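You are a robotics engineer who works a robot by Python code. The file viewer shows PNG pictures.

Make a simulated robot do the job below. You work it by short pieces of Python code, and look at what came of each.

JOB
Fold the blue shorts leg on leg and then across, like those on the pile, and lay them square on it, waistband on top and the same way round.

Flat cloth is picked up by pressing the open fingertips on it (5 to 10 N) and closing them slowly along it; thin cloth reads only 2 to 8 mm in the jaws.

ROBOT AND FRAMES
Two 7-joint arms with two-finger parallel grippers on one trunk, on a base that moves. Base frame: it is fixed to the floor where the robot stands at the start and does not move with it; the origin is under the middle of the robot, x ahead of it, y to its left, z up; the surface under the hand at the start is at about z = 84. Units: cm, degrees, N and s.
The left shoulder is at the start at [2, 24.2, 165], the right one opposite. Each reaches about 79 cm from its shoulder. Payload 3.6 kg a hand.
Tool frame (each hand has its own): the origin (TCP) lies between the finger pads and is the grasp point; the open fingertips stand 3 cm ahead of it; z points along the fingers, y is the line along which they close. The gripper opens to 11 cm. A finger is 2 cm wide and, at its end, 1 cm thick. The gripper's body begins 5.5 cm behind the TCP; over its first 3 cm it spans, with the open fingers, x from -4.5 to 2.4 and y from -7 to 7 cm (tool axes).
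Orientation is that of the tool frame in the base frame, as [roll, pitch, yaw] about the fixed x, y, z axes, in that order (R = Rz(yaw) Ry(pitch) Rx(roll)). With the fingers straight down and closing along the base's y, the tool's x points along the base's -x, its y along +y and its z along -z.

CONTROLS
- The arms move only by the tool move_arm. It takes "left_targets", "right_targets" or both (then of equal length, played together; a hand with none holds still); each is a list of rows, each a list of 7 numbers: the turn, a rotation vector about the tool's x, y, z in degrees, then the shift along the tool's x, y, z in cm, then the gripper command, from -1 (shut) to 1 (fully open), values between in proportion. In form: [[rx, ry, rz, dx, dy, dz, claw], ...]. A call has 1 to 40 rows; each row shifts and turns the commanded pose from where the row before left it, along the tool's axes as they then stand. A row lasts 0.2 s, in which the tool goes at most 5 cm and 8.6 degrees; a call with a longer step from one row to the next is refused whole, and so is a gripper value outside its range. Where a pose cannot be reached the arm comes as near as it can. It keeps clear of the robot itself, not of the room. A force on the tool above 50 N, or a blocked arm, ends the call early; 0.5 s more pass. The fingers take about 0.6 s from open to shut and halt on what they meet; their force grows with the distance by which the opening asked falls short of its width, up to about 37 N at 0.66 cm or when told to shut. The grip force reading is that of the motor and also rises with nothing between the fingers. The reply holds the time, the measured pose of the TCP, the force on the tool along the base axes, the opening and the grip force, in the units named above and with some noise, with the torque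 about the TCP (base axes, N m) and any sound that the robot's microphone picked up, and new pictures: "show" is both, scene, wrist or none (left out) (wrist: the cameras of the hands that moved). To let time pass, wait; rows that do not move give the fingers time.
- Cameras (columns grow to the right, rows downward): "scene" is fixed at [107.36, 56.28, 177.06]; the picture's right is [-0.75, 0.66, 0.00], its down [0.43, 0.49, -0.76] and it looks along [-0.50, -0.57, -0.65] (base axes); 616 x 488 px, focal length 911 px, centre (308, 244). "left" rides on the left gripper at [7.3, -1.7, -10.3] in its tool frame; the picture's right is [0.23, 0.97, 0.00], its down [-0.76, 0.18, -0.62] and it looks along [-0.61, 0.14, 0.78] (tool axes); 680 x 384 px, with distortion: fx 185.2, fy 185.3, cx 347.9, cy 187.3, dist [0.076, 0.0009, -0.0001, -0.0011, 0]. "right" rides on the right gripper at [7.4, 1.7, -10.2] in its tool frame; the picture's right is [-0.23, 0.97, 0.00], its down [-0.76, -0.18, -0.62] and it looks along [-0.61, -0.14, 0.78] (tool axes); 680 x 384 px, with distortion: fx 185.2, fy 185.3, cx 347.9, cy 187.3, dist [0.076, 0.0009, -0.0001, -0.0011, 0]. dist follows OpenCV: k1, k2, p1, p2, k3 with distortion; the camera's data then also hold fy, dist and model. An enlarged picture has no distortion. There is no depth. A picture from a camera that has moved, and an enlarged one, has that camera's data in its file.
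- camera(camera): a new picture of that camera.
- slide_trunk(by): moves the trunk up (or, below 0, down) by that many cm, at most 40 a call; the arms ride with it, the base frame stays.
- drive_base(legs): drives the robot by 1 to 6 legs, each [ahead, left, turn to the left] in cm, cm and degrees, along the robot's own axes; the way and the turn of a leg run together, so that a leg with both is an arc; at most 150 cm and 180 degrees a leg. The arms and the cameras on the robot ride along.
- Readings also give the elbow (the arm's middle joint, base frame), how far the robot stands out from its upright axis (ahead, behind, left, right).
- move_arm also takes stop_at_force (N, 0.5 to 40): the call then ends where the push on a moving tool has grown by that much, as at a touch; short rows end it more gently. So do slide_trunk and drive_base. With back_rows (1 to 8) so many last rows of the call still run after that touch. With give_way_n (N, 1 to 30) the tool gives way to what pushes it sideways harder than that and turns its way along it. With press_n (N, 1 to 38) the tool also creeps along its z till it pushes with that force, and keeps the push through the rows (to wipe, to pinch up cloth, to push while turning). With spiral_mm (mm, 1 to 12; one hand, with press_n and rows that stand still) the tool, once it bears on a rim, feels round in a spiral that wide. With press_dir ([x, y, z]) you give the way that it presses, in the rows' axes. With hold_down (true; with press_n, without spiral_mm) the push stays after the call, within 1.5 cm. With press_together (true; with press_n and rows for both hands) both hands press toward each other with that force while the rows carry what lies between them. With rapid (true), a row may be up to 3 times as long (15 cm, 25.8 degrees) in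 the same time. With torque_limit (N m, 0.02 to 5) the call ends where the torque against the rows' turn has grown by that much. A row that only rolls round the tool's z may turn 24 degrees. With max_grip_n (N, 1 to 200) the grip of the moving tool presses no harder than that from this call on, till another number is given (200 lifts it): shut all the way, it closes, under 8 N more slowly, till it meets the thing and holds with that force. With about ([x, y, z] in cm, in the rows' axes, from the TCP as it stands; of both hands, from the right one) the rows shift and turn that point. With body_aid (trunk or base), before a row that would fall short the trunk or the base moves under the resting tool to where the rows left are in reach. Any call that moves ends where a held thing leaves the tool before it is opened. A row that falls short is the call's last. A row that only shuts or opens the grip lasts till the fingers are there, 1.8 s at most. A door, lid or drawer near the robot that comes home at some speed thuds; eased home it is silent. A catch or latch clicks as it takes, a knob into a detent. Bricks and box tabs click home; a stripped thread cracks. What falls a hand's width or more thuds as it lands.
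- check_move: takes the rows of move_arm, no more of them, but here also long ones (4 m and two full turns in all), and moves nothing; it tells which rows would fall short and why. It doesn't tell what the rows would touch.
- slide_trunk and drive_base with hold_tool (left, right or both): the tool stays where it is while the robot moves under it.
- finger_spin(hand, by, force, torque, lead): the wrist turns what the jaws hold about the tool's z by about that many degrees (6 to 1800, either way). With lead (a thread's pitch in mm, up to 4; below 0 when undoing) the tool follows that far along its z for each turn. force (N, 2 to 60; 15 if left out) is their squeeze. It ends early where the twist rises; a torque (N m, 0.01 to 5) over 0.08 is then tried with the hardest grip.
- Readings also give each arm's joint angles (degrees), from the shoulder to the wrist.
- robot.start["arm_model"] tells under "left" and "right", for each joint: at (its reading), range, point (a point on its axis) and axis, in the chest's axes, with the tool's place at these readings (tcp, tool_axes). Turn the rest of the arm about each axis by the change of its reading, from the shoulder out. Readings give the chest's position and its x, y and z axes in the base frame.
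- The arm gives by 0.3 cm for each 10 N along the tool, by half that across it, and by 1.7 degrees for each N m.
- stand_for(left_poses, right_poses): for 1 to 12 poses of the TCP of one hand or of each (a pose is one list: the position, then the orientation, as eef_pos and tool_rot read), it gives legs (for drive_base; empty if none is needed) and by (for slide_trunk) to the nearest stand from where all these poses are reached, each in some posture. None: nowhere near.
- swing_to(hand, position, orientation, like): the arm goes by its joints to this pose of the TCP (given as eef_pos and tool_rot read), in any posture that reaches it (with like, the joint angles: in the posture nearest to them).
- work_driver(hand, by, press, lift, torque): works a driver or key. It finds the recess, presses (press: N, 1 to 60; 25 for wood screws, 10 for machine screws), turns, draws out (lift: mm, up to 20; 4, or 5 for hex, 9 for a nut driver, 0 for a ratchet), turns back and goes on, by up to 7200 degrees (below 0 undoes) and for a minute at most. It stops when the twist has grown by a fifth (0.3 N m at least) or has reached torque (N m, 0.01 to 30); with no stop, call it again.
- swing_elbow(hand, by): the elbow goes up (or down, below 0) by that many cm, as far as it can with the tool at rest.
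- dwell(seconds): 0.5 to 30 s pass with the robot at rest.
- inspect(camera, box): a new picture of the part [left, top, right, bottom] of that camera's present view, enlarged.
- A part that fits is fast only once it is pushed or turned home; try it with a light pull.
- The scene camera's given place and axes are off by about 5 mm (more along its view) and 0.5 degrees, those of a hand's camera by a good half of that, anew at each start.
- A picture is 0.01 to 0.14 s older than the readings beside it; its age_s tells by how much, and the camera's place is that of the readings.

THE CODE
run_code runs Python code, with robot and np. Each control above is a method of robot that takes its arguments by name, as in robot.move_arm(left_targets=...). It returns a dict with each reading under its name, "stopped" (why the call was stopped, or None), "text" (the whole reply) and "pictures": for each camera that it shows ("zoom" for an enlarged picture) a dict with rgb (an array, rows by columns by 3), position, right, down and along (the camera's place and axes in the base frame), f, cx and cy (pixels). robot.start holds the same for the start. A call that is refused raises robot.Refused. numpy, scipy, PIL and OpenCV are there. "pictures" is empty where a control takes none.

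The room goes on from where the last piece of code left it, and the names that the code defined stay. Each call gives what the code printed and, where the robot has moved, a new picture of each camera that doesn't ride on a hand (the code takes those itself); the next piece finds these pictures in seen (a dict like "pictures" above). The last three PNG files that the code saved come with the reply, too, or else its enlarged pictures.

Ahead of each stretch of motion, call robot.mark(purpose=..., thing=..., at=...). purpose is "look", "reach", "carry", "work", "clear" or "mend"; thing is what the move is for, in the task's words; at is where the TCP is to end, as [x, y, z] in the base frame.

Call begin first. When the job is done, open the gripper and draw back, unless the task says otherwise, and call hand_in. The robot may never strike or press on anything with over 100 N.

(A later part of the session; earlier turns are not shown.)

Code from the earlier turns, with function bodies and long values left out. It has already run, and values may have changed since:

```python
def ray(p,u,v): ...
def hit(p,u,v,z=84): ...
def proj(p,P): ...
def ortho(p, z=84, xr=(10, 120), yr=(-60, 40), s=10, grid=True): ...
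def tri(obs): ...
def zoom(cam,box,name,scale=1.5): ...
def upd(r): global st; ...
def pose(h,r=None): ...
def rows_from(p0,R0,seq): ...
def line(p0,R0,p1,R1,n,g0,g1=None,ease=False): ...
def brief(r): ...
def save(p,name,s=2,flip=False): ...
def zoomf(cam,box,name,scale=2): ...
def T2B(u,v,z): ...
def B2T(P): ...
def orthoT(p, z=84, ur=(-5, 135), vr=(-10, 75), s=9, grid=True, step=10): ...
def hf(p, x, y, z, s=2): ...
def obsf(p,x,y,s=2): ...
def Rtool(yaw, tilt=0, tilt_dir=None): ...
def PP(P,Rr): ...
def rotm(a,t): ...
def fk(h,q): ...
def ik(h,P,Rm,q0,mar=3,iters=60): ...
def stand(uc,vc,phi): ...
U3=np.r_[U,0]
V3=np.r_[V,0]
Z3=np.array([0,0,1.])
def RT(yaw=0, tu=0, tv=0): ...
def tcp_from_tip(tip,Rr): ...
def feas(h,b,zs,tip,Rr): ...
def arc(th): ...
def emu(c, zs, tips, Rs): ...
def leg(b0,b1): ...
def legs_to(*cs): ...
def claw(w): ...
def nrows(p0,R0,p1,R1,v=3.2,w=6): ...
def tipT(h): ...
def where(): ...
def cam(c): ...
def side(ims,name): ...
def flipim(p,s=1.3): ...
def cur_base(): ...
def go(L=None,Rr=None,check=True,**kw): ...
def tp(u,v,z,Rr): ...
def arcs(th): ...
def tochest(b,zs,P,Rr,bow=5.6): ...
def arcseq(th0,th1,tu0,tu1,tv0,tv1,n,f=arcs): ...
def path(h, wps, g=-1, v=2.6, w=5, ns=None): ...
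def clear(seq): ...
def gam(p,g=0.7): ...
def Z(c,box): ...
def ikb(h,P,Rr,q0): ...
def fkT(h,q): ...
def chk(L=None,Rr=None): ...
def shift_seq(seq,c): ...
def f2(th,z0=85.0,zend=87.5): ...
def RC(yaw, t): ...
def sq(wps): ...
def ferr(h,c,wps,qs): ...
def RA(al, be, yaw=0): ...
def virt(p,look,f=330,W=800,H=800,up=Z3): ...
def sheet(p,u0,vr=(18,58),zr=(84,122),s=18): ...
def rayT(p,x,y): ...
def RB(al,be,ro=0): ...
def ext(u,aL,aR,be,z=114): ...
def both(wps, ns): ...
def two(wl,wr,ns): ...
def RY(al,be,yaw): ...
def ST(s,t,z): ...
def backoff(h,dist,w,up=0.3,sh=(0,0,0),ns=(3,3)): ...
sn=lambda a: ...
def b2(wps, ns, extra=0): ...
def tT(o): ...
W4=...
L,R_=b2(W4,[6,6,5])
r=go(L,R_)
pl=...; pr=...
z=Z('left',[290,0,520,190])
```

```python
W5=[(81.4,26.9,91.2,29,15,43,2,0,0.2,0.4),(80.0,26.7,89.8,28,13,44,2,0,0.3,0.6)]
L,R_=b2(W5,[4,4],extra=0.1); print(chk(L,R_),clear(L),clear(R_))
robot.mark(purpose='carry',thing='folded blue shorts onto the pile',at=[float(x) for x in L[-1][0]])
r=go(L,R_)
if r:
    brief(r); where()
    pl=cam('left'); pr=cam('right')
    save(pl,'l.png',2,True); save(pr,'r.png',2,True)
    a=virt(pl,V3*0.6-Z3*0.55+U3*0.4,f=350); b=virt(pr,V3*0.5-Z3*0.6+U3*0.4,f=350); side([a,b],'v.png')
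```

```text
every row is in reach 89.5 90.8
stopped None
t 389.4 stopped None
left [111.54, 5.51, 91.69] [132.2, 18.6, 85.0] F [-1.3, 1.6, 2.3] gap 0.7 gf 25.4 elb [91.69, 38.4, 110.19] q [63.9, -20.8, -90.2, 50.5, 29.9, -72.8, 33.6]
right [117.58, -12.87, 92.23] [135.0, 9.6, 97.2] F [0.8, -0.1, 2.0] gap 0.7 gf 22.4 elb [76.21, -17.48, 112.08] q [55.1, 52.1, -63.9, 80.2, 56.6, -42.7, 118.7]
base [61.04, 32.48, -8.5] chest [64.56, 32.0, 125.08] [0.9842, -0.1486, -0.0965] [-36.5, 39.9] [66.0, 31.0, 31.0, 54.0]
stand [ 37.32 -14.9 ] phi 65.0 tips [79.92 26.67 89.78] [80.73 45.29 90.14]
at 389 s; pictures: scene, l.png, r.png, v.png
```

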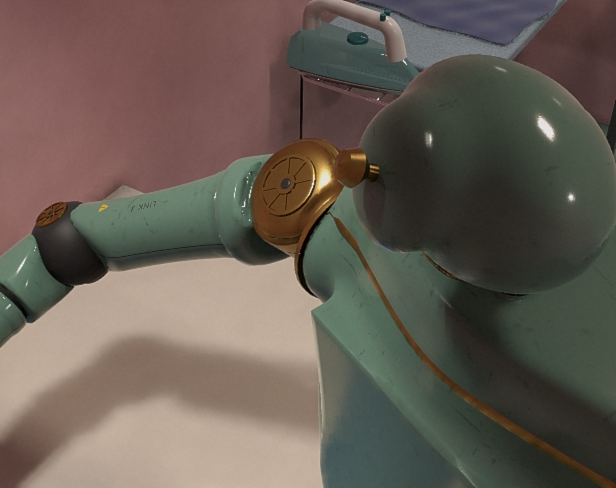

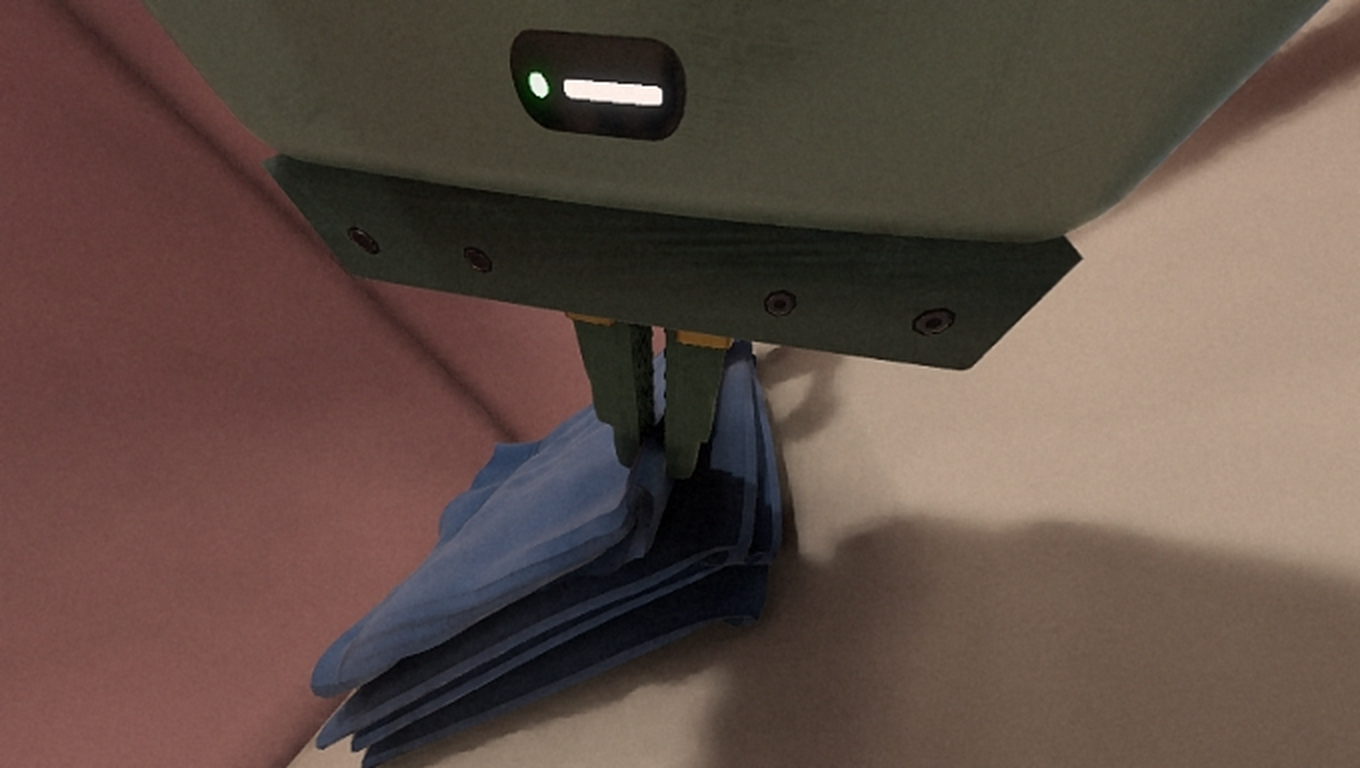

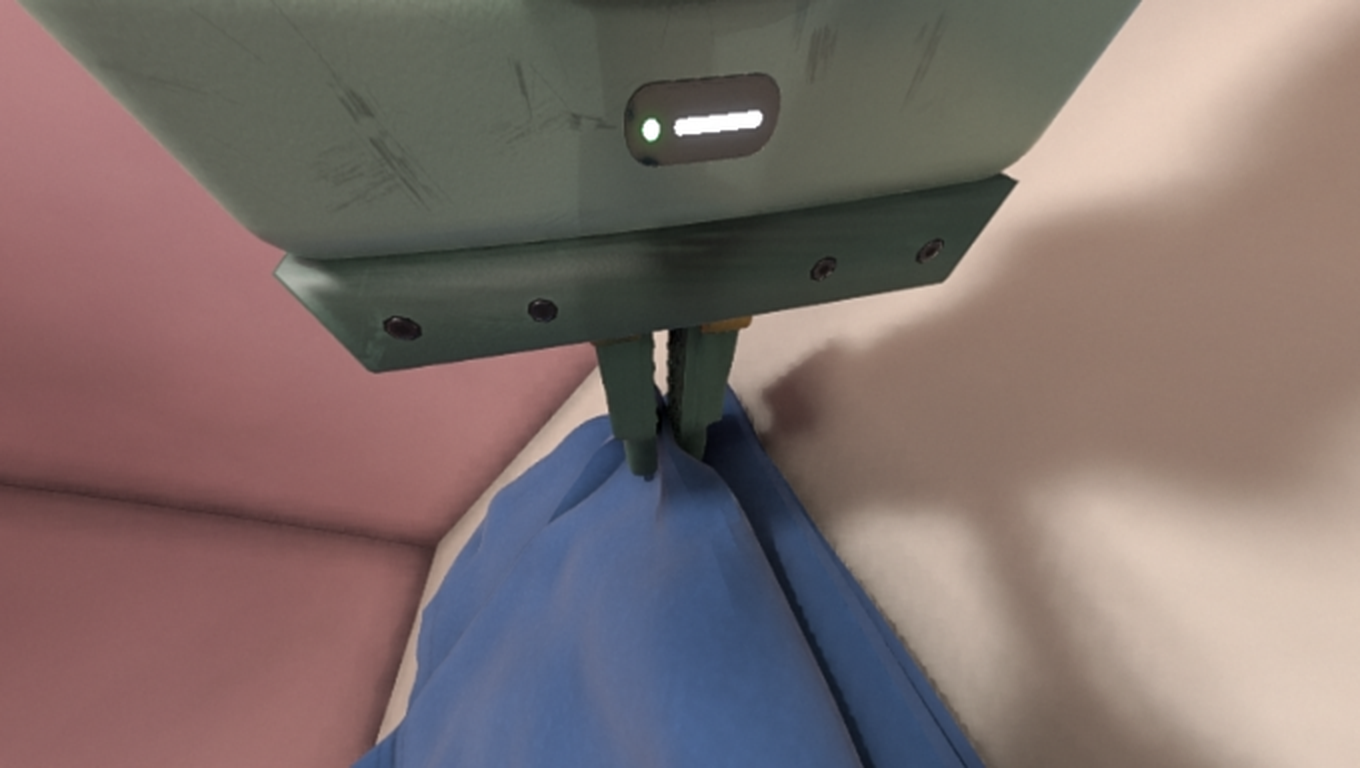

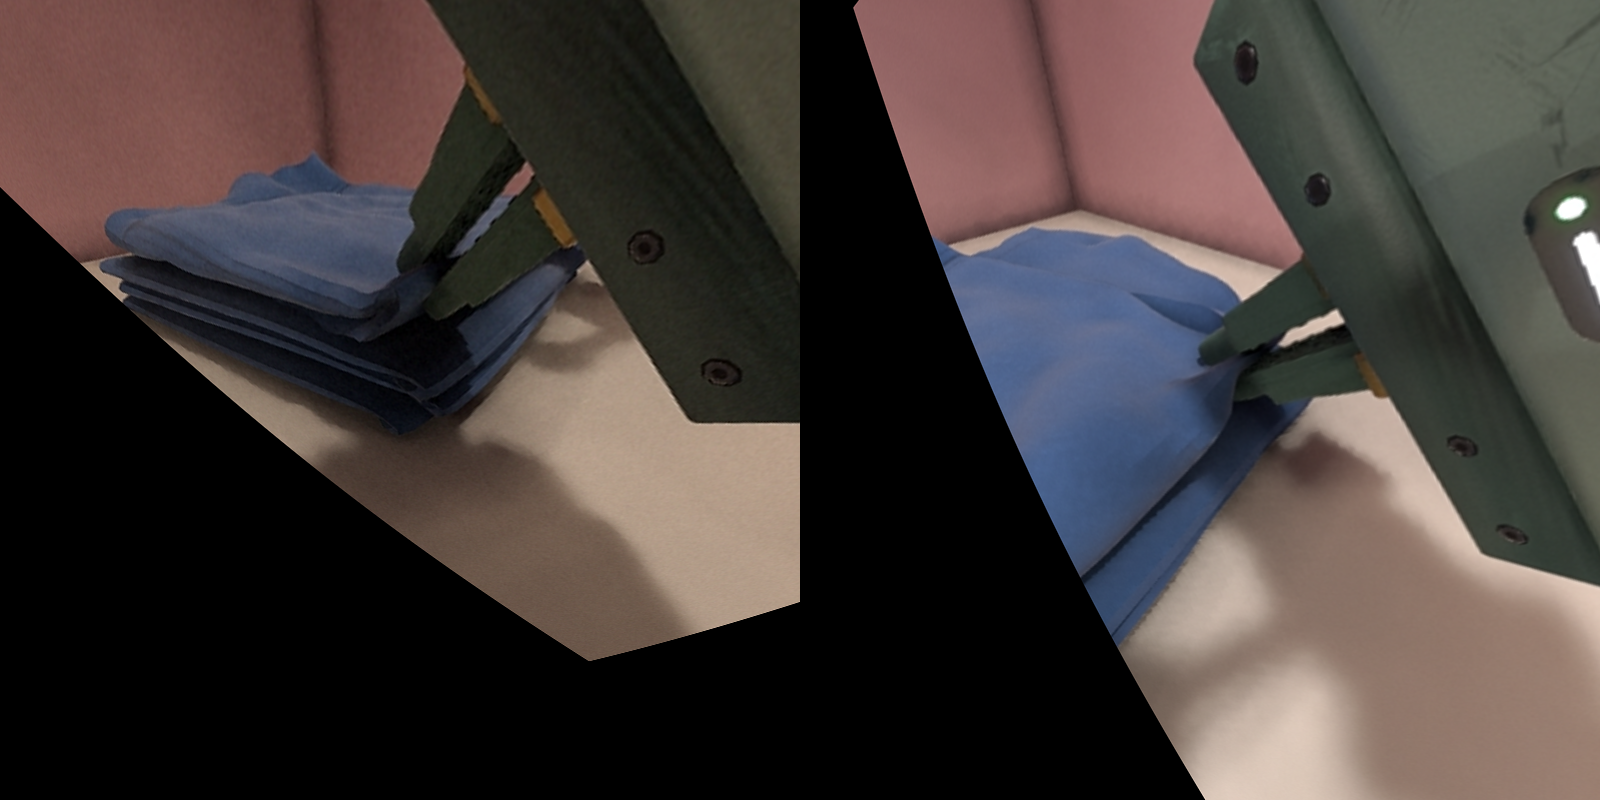

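```python
print('L cam',B2T(pl['position']),'R cam',B2T(pr['position']))
for z_ in (87.0,87.5):
    print(z_,'pile waist corner',hf(pl,317,743,z_),'near fold corner',hf(pl,745,548,z_),'R fold top',hf(pr,945,750,z_),hf(pr,820,550,z_), 'shadow of mine',hf(pr,868,740,z_),hf(pr,810,625,z_))
for z_ in (88.0,88.7,89.4):
    print(z_,'my waist corner',hf(pl,314,690,z_),'edge',hf(pl,480,615,z_),'near fold corner',hf(pl,643,556,z_),hf(pl,634,520,z_),'R fold',hf(pr,860,760,z_),hf(pr,790,605,z_),'wing',hf(pr,498,492,z_),hf(pr,423,612,z_),hf(pr,415,675,z_))
z=Z('left',[290,0,540,190]); save(z,'z.png',2,True)
```

```text
L cam [73.13 13.93 94.66] R cam [74.03 35.09 99.35]
87.0 pile waist corner [106.36  23.78  87.  ] near fold corner [78.03 23.2  87.  ] R fold top [78.08 35.93 87.  ] [78.14 40.38 87.  ] shadow of mine [79.58 36.45 87.  ] [79.61 38.86 87.  ]
87.5 pile waist corner [104.19  23.14  87.5 ] near fold corner [77.71 22.59 87.5 ] R fold top [77.92 35.89 87.5 ] [77.98 40.17 87.5 ] shadow of mine [79.36 36.39 87.5 ] [79.38 38.71 87.5 ]
88.0 my waist corner [113.24  27.47  88.  ] edge [92.73 25.36 88.  ] near fold corner [81.58 23.64 88.  ] [82.87 26.18 88.  ] R fold [79.52 36.14 88.  ] [79.45 39.19 88.  ] wing [100.62  58.77  88.  ] [110.97  53.98  88.  ] [108.72  48.78  88.  ]
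88.7 my waist corner [109.02  26.04  88.7 ] edge [90.67 24.16 88.7 ] near fold corner [80.69 22.62 88.7 ] [81.84 24.9  88.7 ] R fold [79.18 36.07 88.7 ] [79.11 38.94 88.7 ] wing [98.98 57.31 88.7 ] [108.69  52.82  88.7 ] [106.58  47.94  88.7 ]
89.4 my waist corner [104.81  24.62  89.4 ] edge [88.61 22.96 89.4 ] near fold corner [79.81 21.6  89.4 ] [80.82 23.61 89.4 ] R fold [78.84 36.01 89.4 ] [78.78 38.69 89.4 ] wing [97.34 55.85 89.4 ] [106.41  51.65  89.4 ] [104.44  47.09  89.4 ]
at 390 s; pictures: z.png
```

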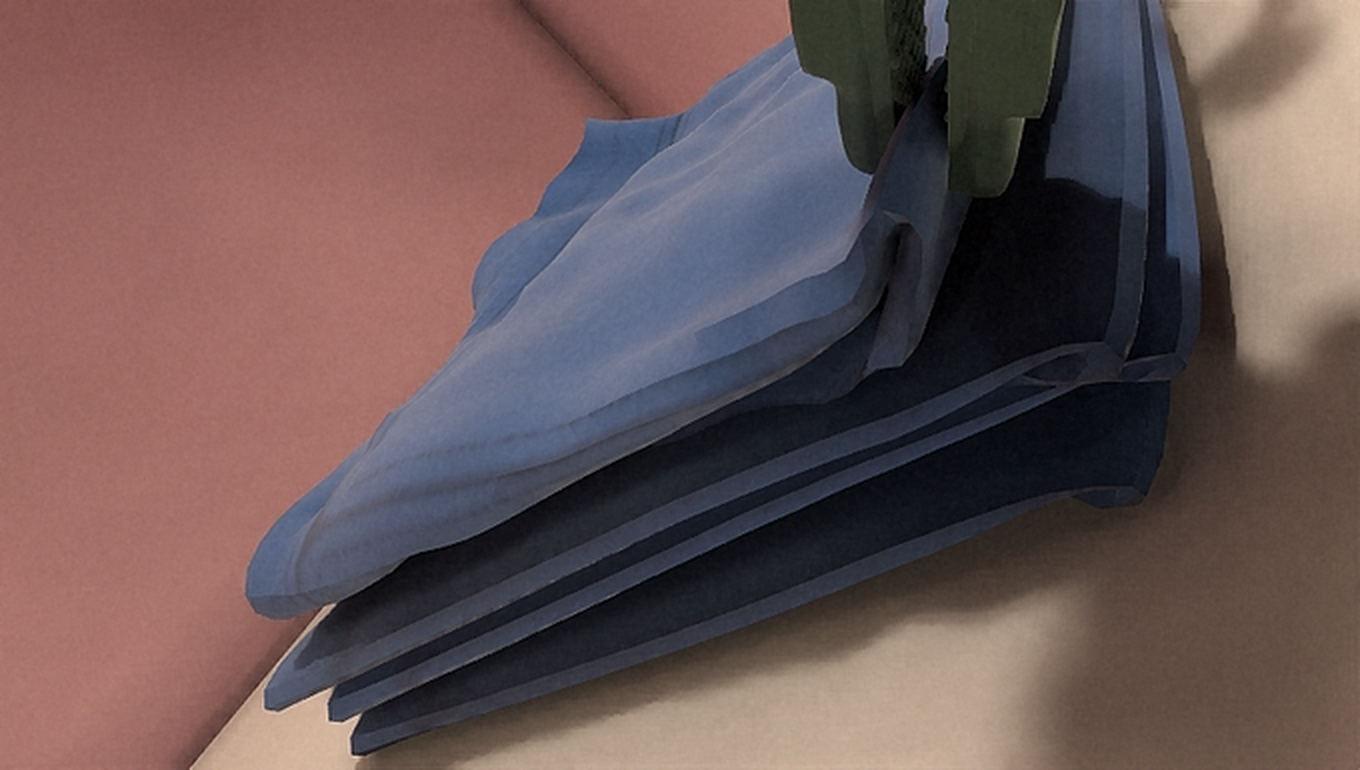

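```python
tl=np.array(tipT('left')); tr=np.array(tipT('right')); QL=pose('left')[1]; QR=pose('right')[1]
def dT(Q):
    d=Q.apply([0,0,1.]); return np.array([d@U3,d@V3,d[2]])
l1=tl+[-1.2,-0.2,-0.1]; r1=tr+[-0.8,-0.2,-0.1]
Lw=[(tuple(l1),QL,-1),(tuple(l1+[0,0,0.4]),QL,claw(2.6)),(tuple(l1+[0,0,0.4]-dT(QL)*4.5),QL,claw(3.0))]
Rw=[(tuple(r1),QR,-1),(tuple(r1+[0,0,0.4]),QR,claw(2.6)),(tuple(r1+[0,0,0.4]-dT(QR)*5.0),QR,claw(3.0))]
L,R_=two(Lw,Rw,[3,4,4]); print(chk(L,R_),clear(L),clear(R_))
robot.mark(purpose='clear',thing='folded blue shorts',at=[float(x) for x in L[-1][0]])
r=go(L,R_)
if r:
    brief(r); where()
    pl=cam('left'); pr=cam('right')
    save(pl,'l.png',2,True); save(pr,'r.png',2,True)
    a=virt(pl,V3*0.6-Z3*0.55+U3*0.5,f=400); b=virt(pr,V3*0.4-Z3*0.6+U3*0.5,f=400); side([a,b],'v.png')
```

```text
every row is in reach 89.4 90.7
stopped None
t 393.0 stopped None
left [107.17, 6.66, 94.84] [132.2, 18.5, 85.0] F [-2.2, 1.4, 2.2] gap 3.0 gf 0.1 elb [92.71, 40.8, 109.1] q [62.4, -15.7, -87.6, 69.3, 33.7, -90.4, 40.1]
right [113.14, -12.8, 95.94] [135.0, 9.6, 97.2] F [0.0, -0.1, 1.4] gap 2.92 gf 0.1 elb [72.1, -20.2, 114.4] q [52.6, 61.9, -61.4, 95.8, 56.6, -48.4, 126.7]
base [61.04, 32.48, -8.5] chest [64.56, 31.98, 125.07] [0.9842, -0.1486, -0.0966] [-36.5, 39.9] [62.0, 31.0, 31.0, 58.0]
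stand [ 37.31 -14.88] phi 65.0 tips [76.05 24.33 92.93] [76.49 43.97 93.85]
at 393 s; pictures: scene, l.png, r.png, v.png
```

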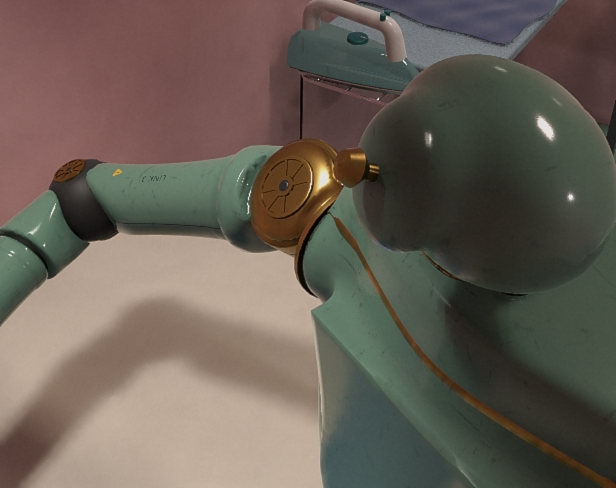

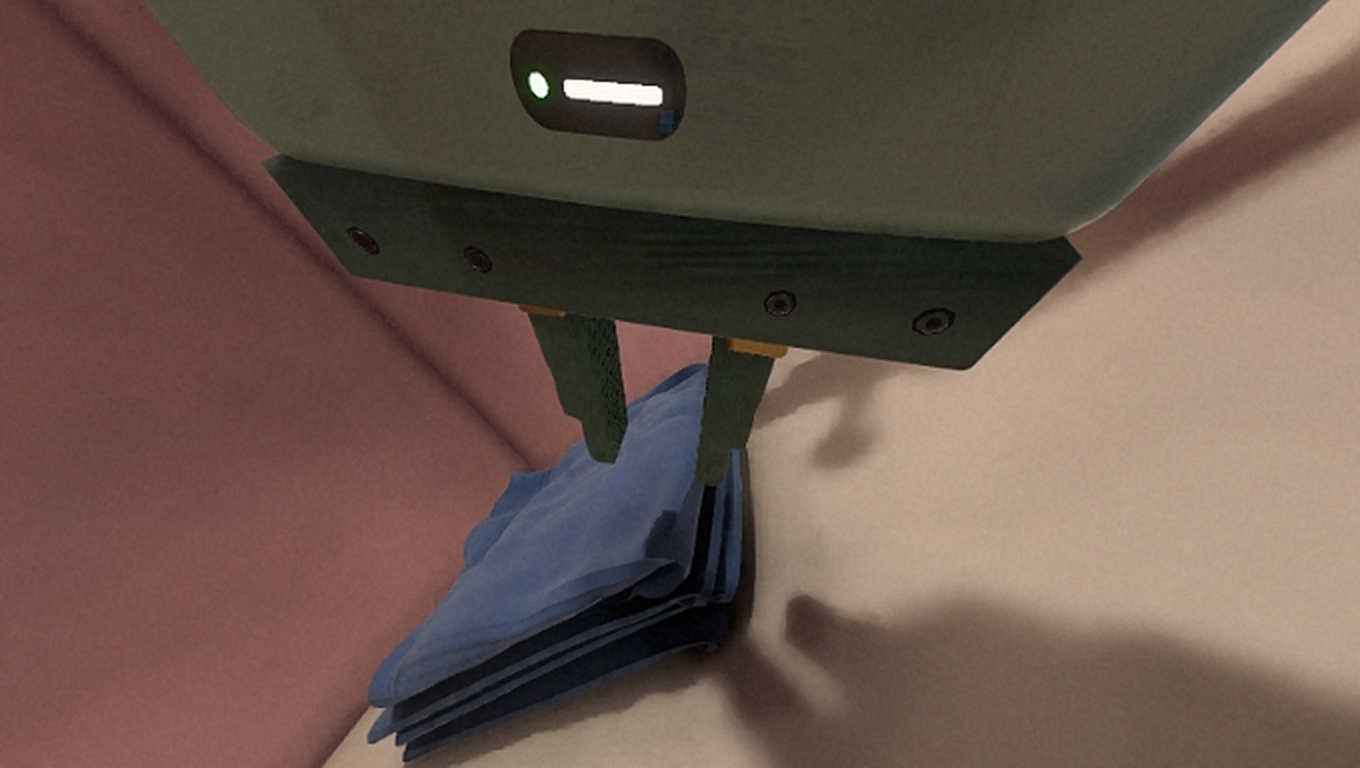

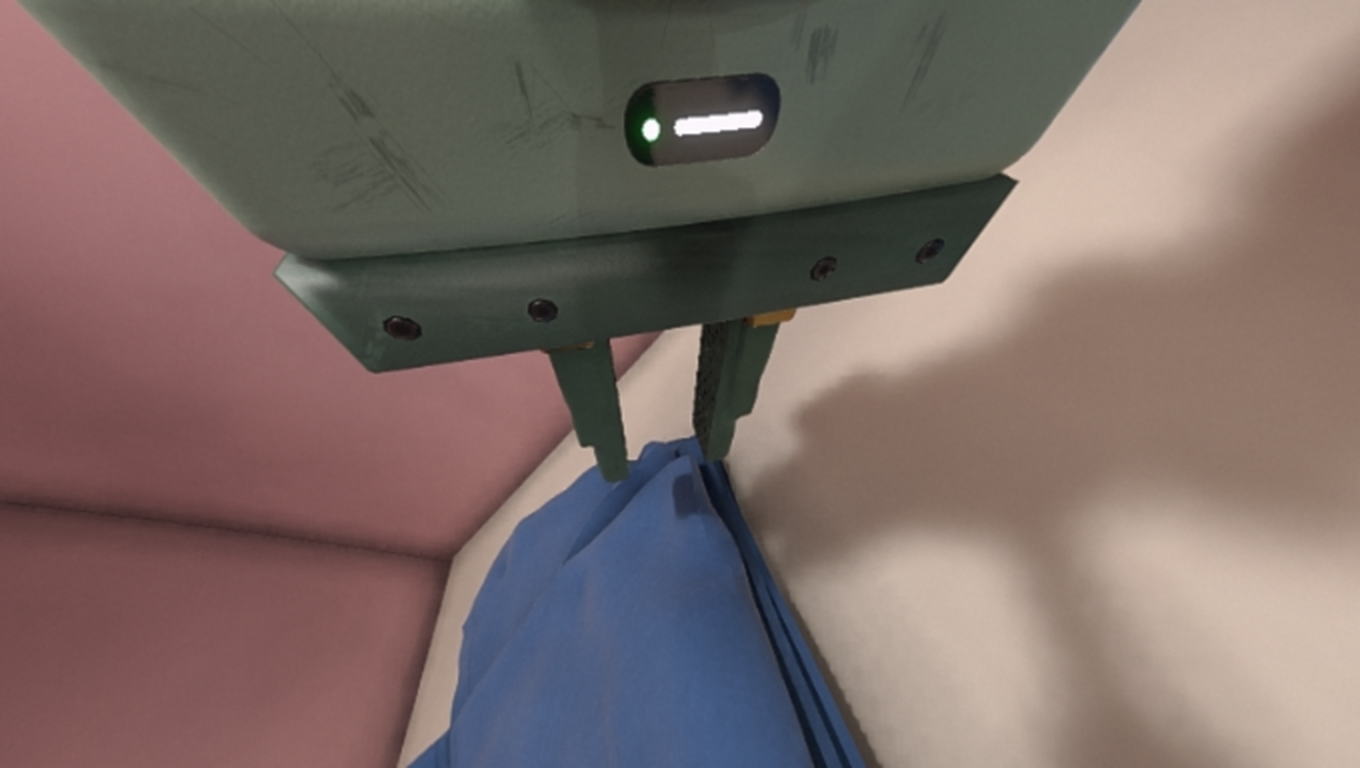

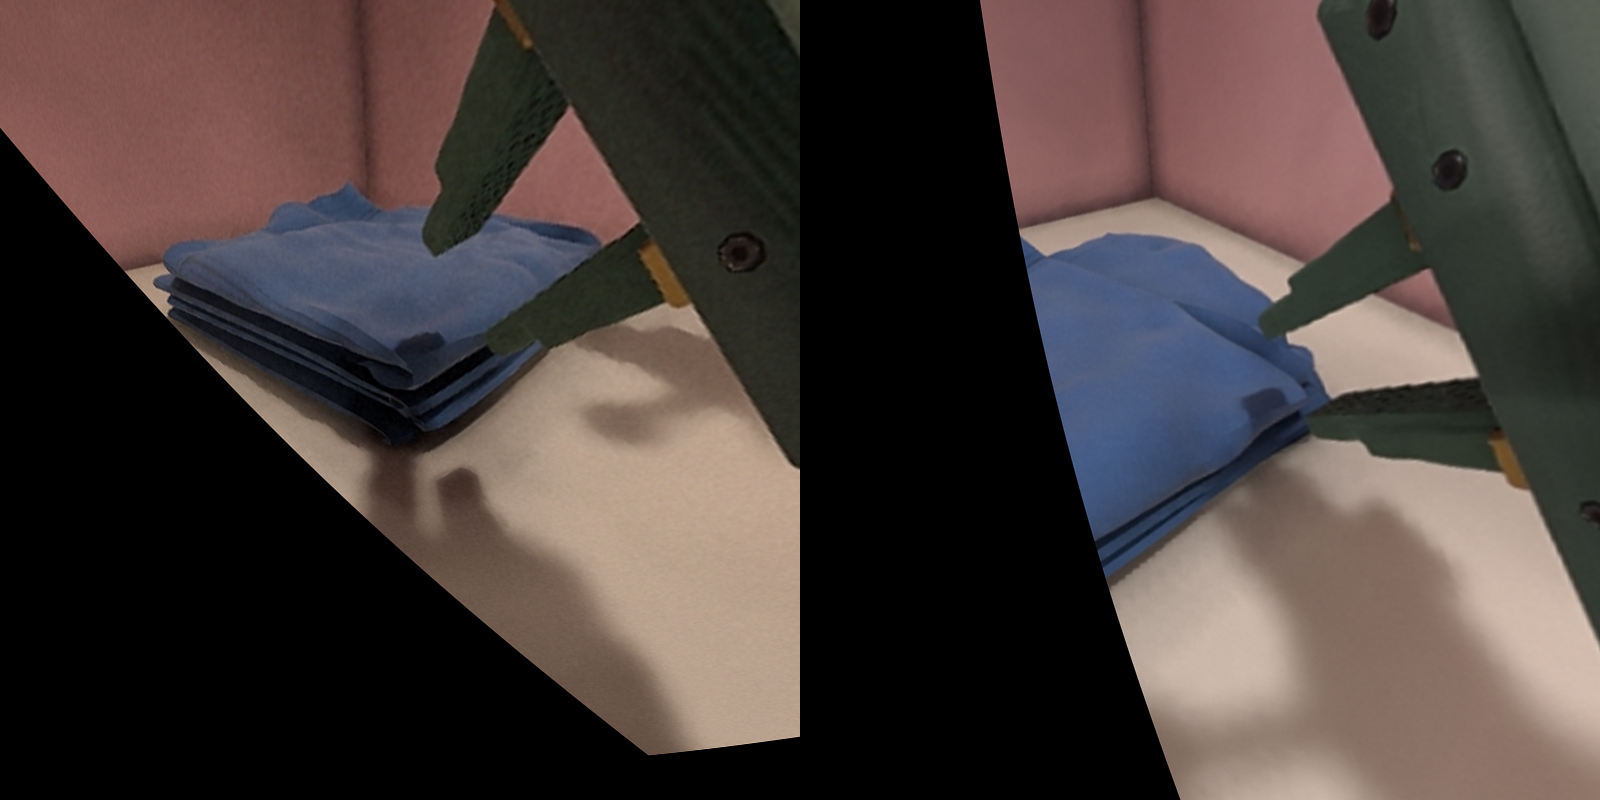

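```python
Lw=[((73,20,99),RA(28,32),claw(6)),((68,14,105),RA(26,18),1)]
Rw=[((79,40,103),RA(8,30),claw(7)),((89,31,110),RA(0,12),1)]
L=path('left',Lw,g=claw(3),ns=[5,7]); R_=path('right',Rw,g=claw(3),ns=[5,7]); print(chk(L,R_))
robot.mark(purpose='clear',thing='folded blue shorts on the pile',at=[float(x) for x in R_[-1][0]])
r=go(L,R_)
if r:
    brief(r); where()
    pl=cam('left'); pr=cam('right')
    save(pr,'r.png',2,True); orthoT(pr,89.0,(70,112),(15,60),s=18,step=5).save('b.png')
    virt(pl,V3*0.55-Z3*0.6+U3*0.5,f=600).save('v.png')
```

```text
every row is in reach
stopped None
t 396.6 stopped None
left [97.65, 14.49, 107.6] [160.1, 24.6, 97.4] F [-2.2, 1.2, 1.1] gap 10.99 gf 0.0 elb [94.8, 45.3, 108.78] q [61.3, -7.2, -64.9, 107.9, 83.3, -137.6, 67.2]
right [123.1, 3.04, 112.92] [168.4, -0.1, 106.6] F [-0.2, 0.1, 0.3] gap 10.99 gf 0.0 elb [91.79, -4.09, 125.28] q [94.2, 18.9, -69.3, 47.6, 111.9, -113.0, 128.6]
base [61.04, 32.48, -8.5] chest [64.54, 32.02, 125.12] [0.9842, -0.1486, -0.0962] [-36.5, 39.9] [72.0, 31.0, 30.0, 39.0]
stand [ 37.32 -14.91] phi 65.0 tips [ 68.12  14.05 105.04] [ 89.08  30.89 109.98]
at 397 s; pictures: scene, r.png, b.png, v.png
```

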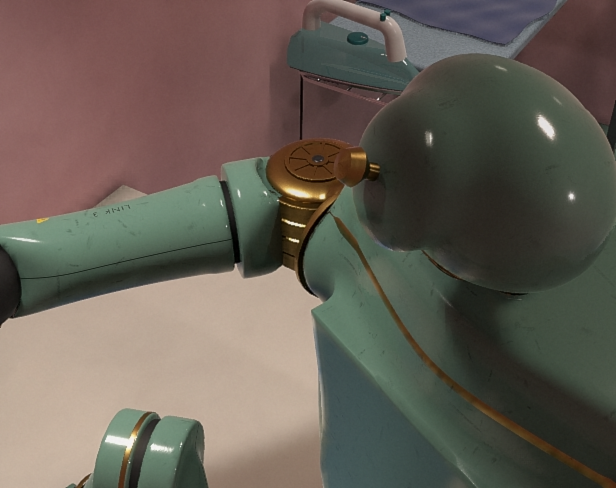

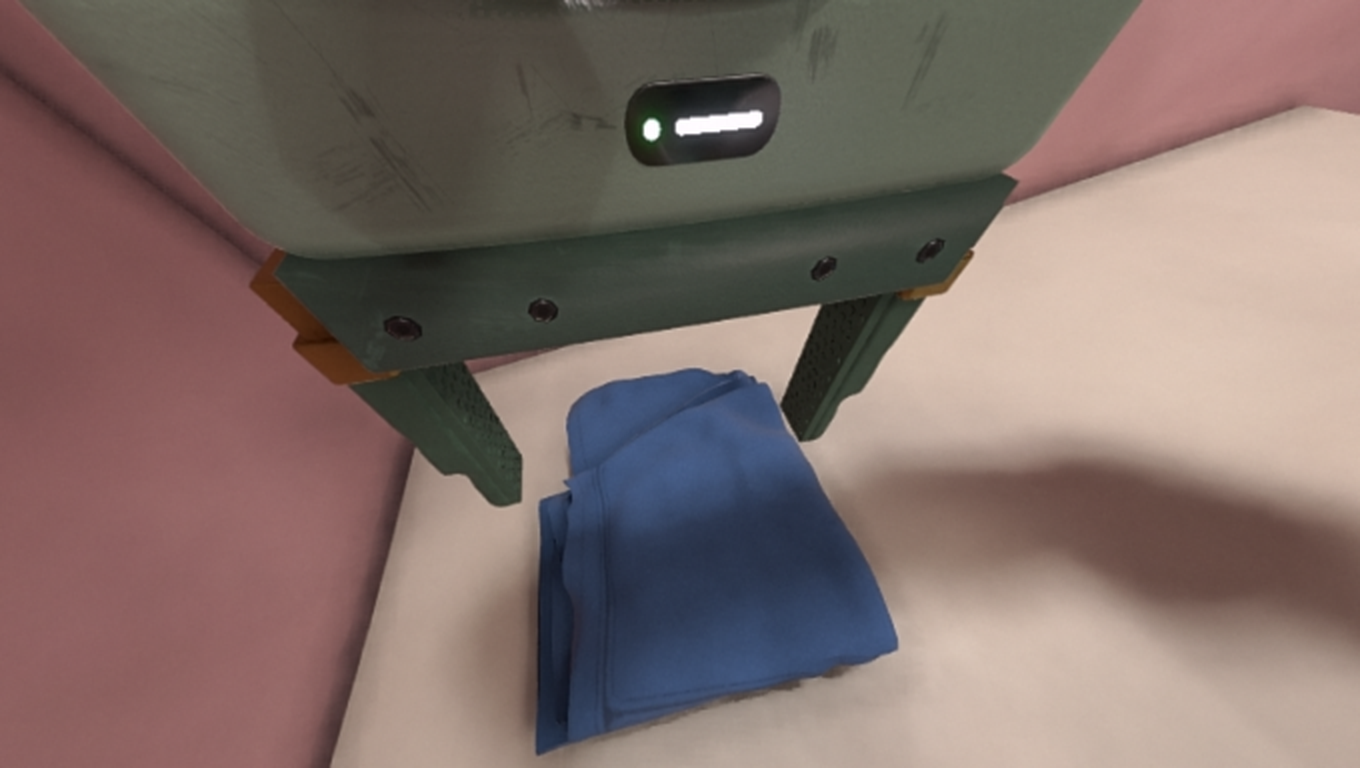

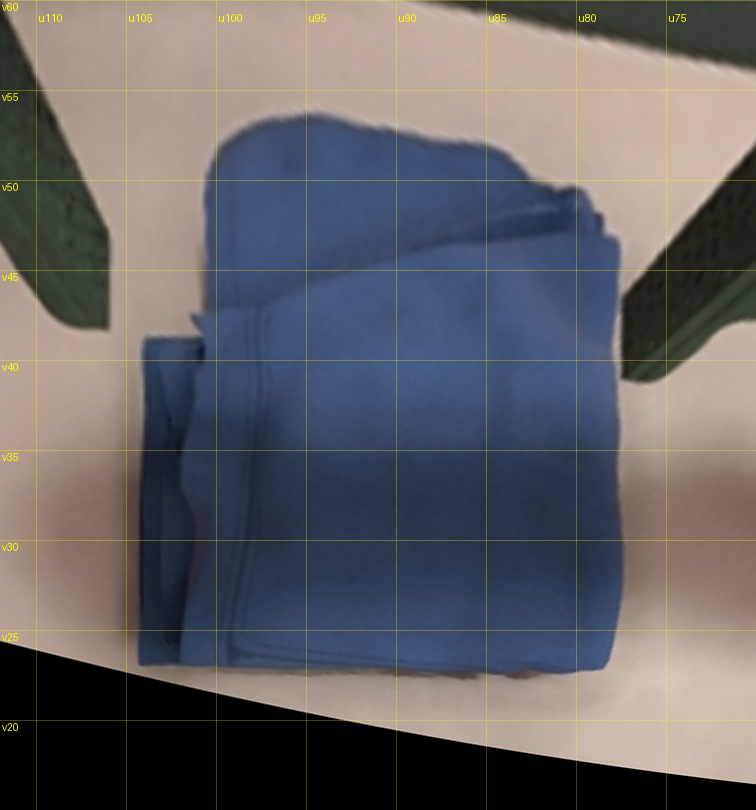

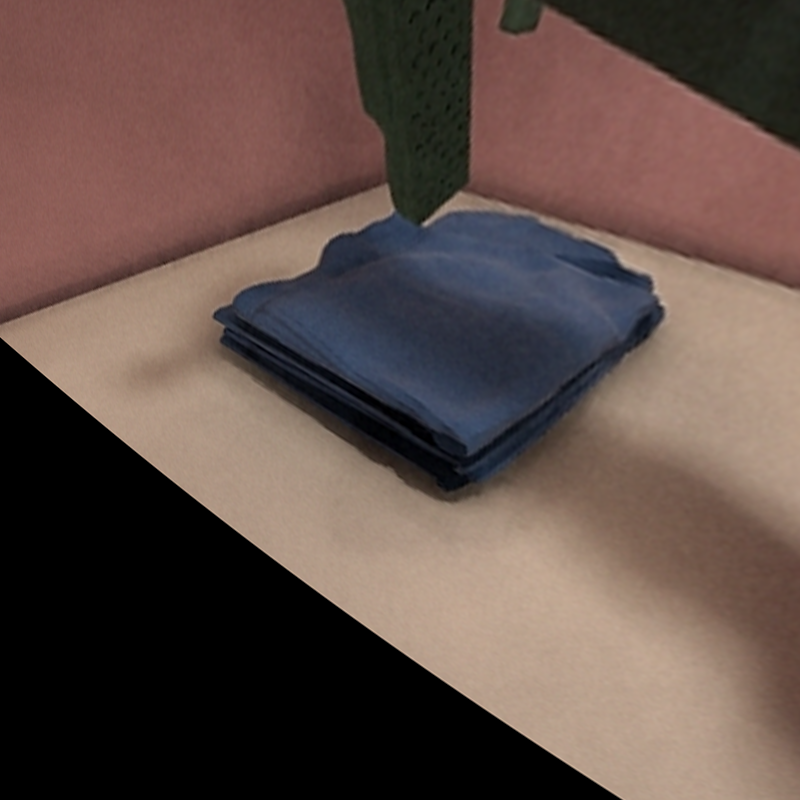

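```python
z=Z('right',[215,0,430,210]); save(z,'z.png',2,True)
save(pl,'l.png',2,True)
P=proj(pl,np.array([T2B(78,23,84),T2B(105,23,84),T2B(105,45,92),T2B(78,52,90)])); print(P)
x0,y0=P.min(0)-12; x1,y1=P.max(0)+12
z2=Z('left',[int(max(x0,0)),int(max(y0,0)),int(x1),int(y1)]); save(z2,'z2.png',2,True)
```

```text
[[367.37  80.42]
 [489.86  81.46]
 [435.68 169.05]
 [344.64 182.52]]
at 397 s; pictures: z.png, l.png, z2.png
```

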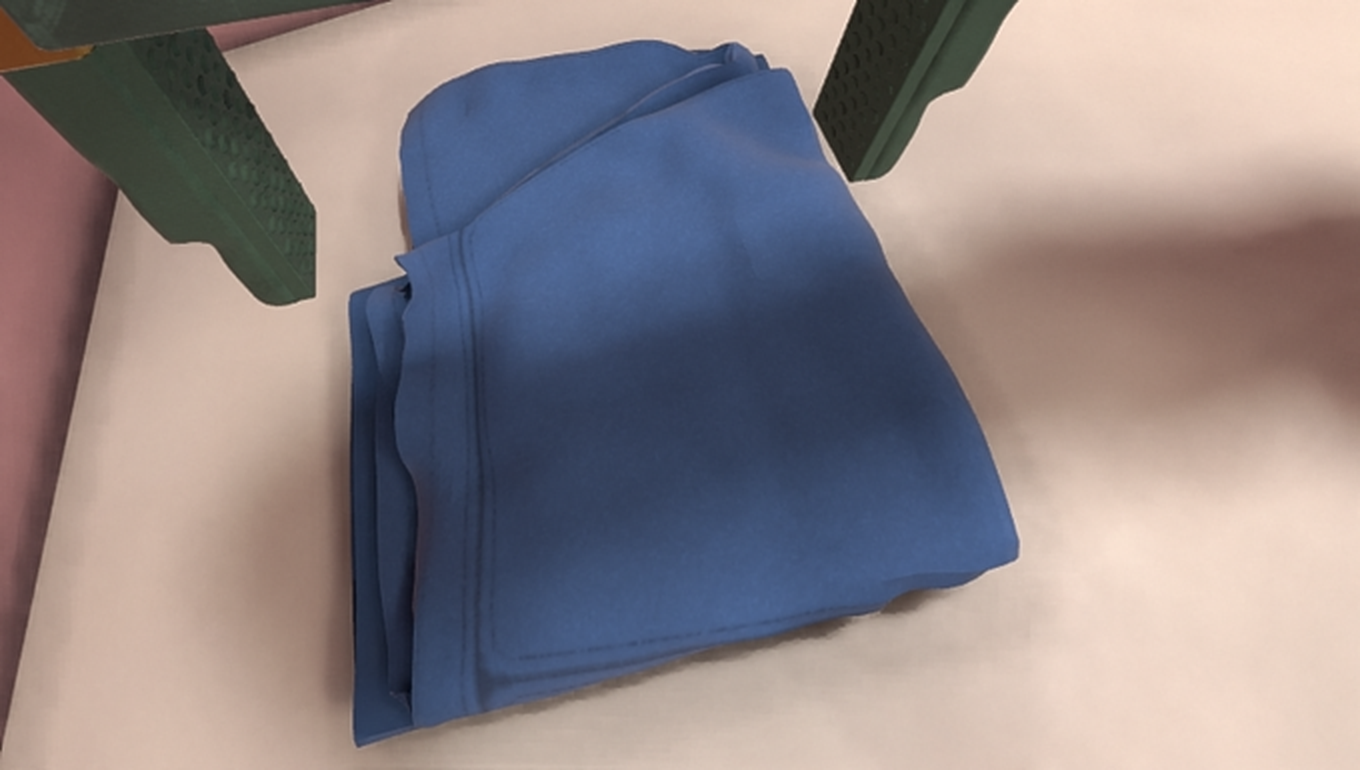

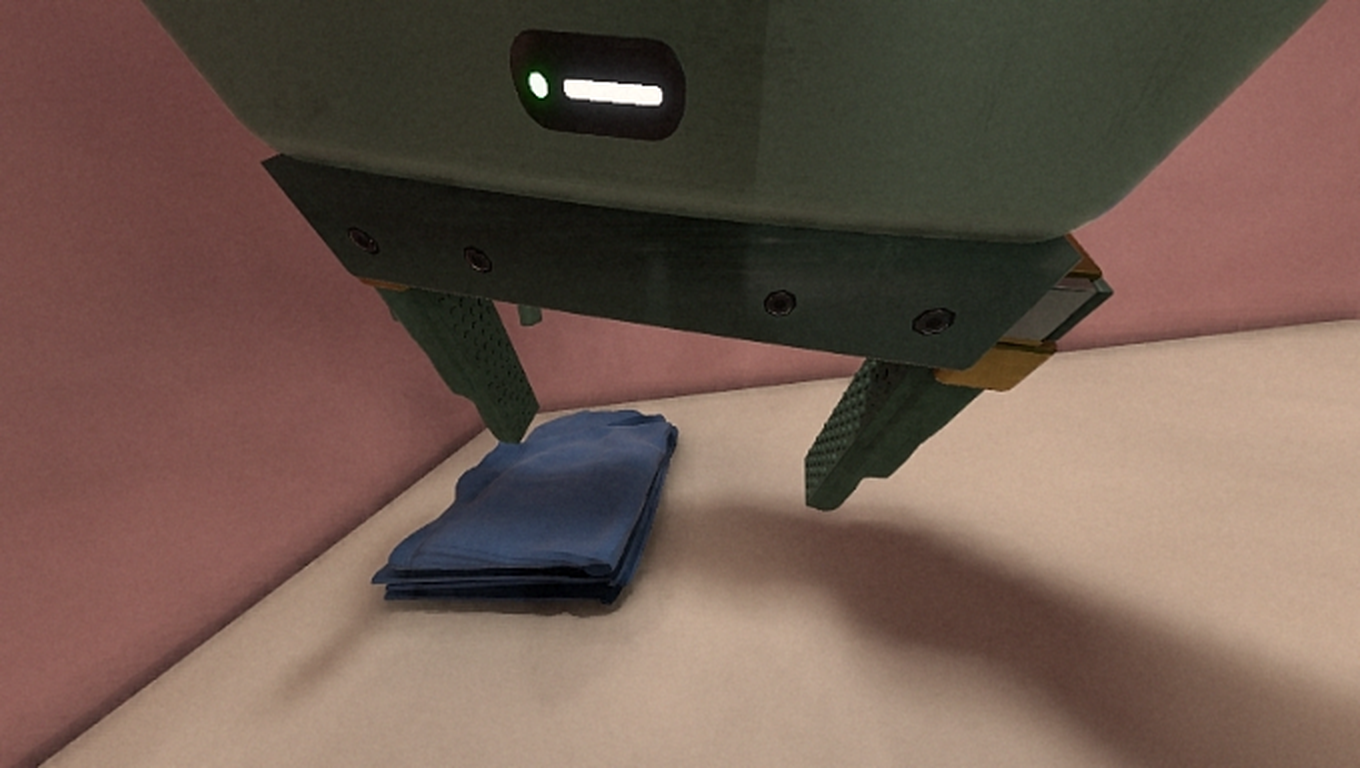

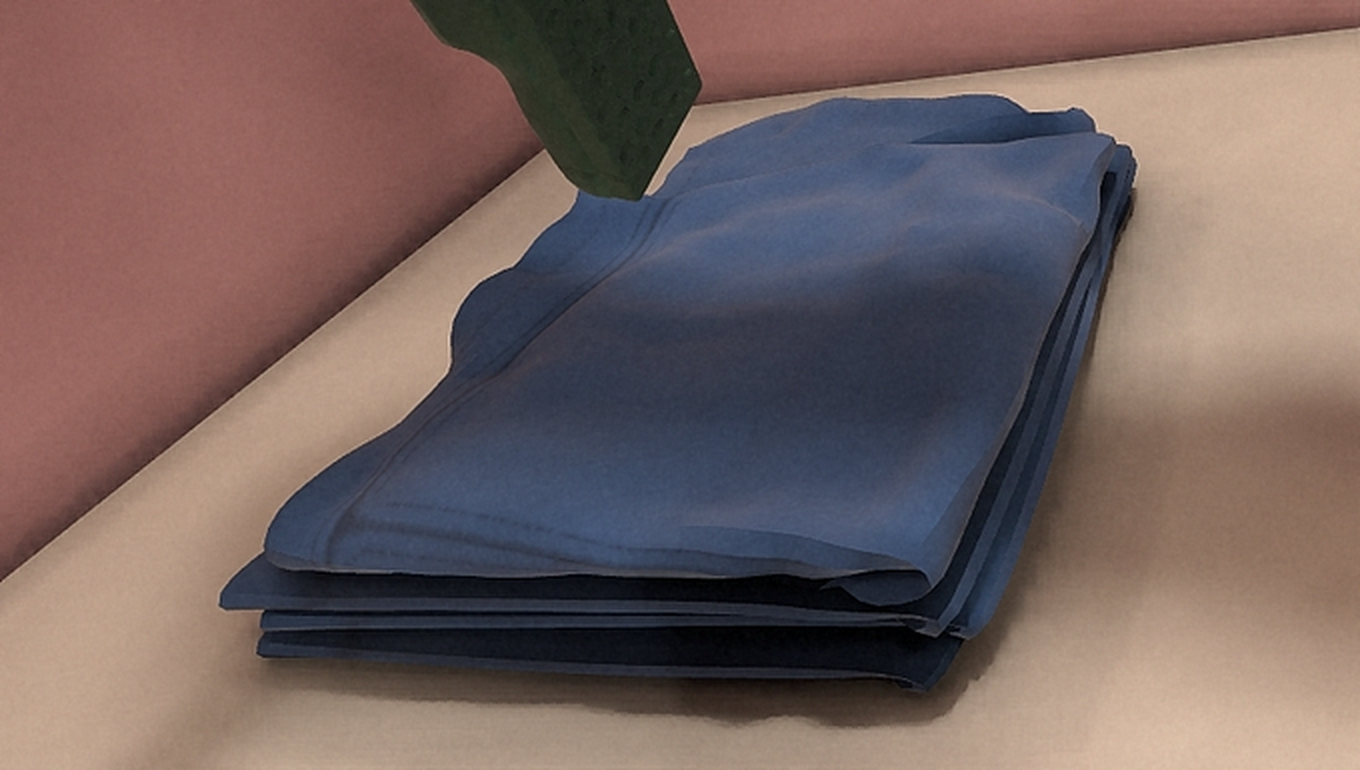

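```python
def o2(p,x,y): return obsf(p,x,y,2)
pts={'my fold near corner':((930,575),(1018,548)),'my waist near corner':((265,555),(414,727)),'pile waist near corner':((220,603),(357,745)),
     'wave peak':((456,320),(396,425)),'waist far corner':((582,186),(396,258)),'A far fold corner':((1112,138),(785,70)),'B far fold corner':((1072,108),(732,44)),
     'wing hem':((690,150),(404,130)),'wing side':((835,99),(500,62)),'wing side2':((990,96),(645,41)),'stitch corner':((368,512),(497,658))}
for k,(a_,b_) in pts.items(): print(k,tT([o2(z2,*a_),o2(z,*b_)]))
```

```text
my fold near corner (array([78.17, 23.23, 88.48]), [0.07, 0.07])
my waist near corner (array([101.94,  23.35,  88.91]), [0.2, 0.2])
pile waist near corner (array([105.26,  23.3 ,  86.71]), [0.21, 0.21])
wave peak (array([101.39,  33.51,  90.73]), [0.11, 0.11])
waist far corner (array([100.11,  40.87,  92.26]), [0.08, 0.08])
A far fold corner (array([77.5 , 47.17, 88.74]), [0.26, 0.26])
B far fold corner (array([79.8 , 49.65, 89.28]), [0.2, 0.2])
wing hem (array([100.57,  50.25,  89.25]), [0.5, 0.5])
wing side (array([93.64, 53.22, 89.67]), [0.02, 0.02])
wing side2 (array([84.57, 51.76, 89.4 ]), [0.19, 0.19])
stitch corner (array([98.3 , 24.56, 89.57]), [0.09, 0.09])
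at 397 s; pictures: none, as the robot has not moved
```

```python
P=proj(pr,np.array([T2B(101,41,91)]))[0]; print(P)
z3=Z('right',[int(P[0]-45),int(P[1]-45),int(P[0]+45),int(P[1]+25)]); save(dict(rgb=gam(z3,0.7)['rgb']) if isinstance(gam(z3,0.7),dict) else z3,'z3.png',2,True)
P=proj(pr,np.array([T2B(101,29,90)]))[0]; print(P)
z4=Z('right',[int(P[0]-50),int(max(P[1]-55,0)),int(P[0]+50),int(P[1]+50)]); save(dict(rgb=gam(z4,0.6)['rgb']) if isinstance(gam(z4,0.6),dict) else z4,'z4.png',2,True)
print(type(gam(z4,0.6)))
```

```text
[399.38 140.46]
[393.32  66.9 ]
<class 'dict'>
at 397 s; pictures: z3.png, z4.png
```

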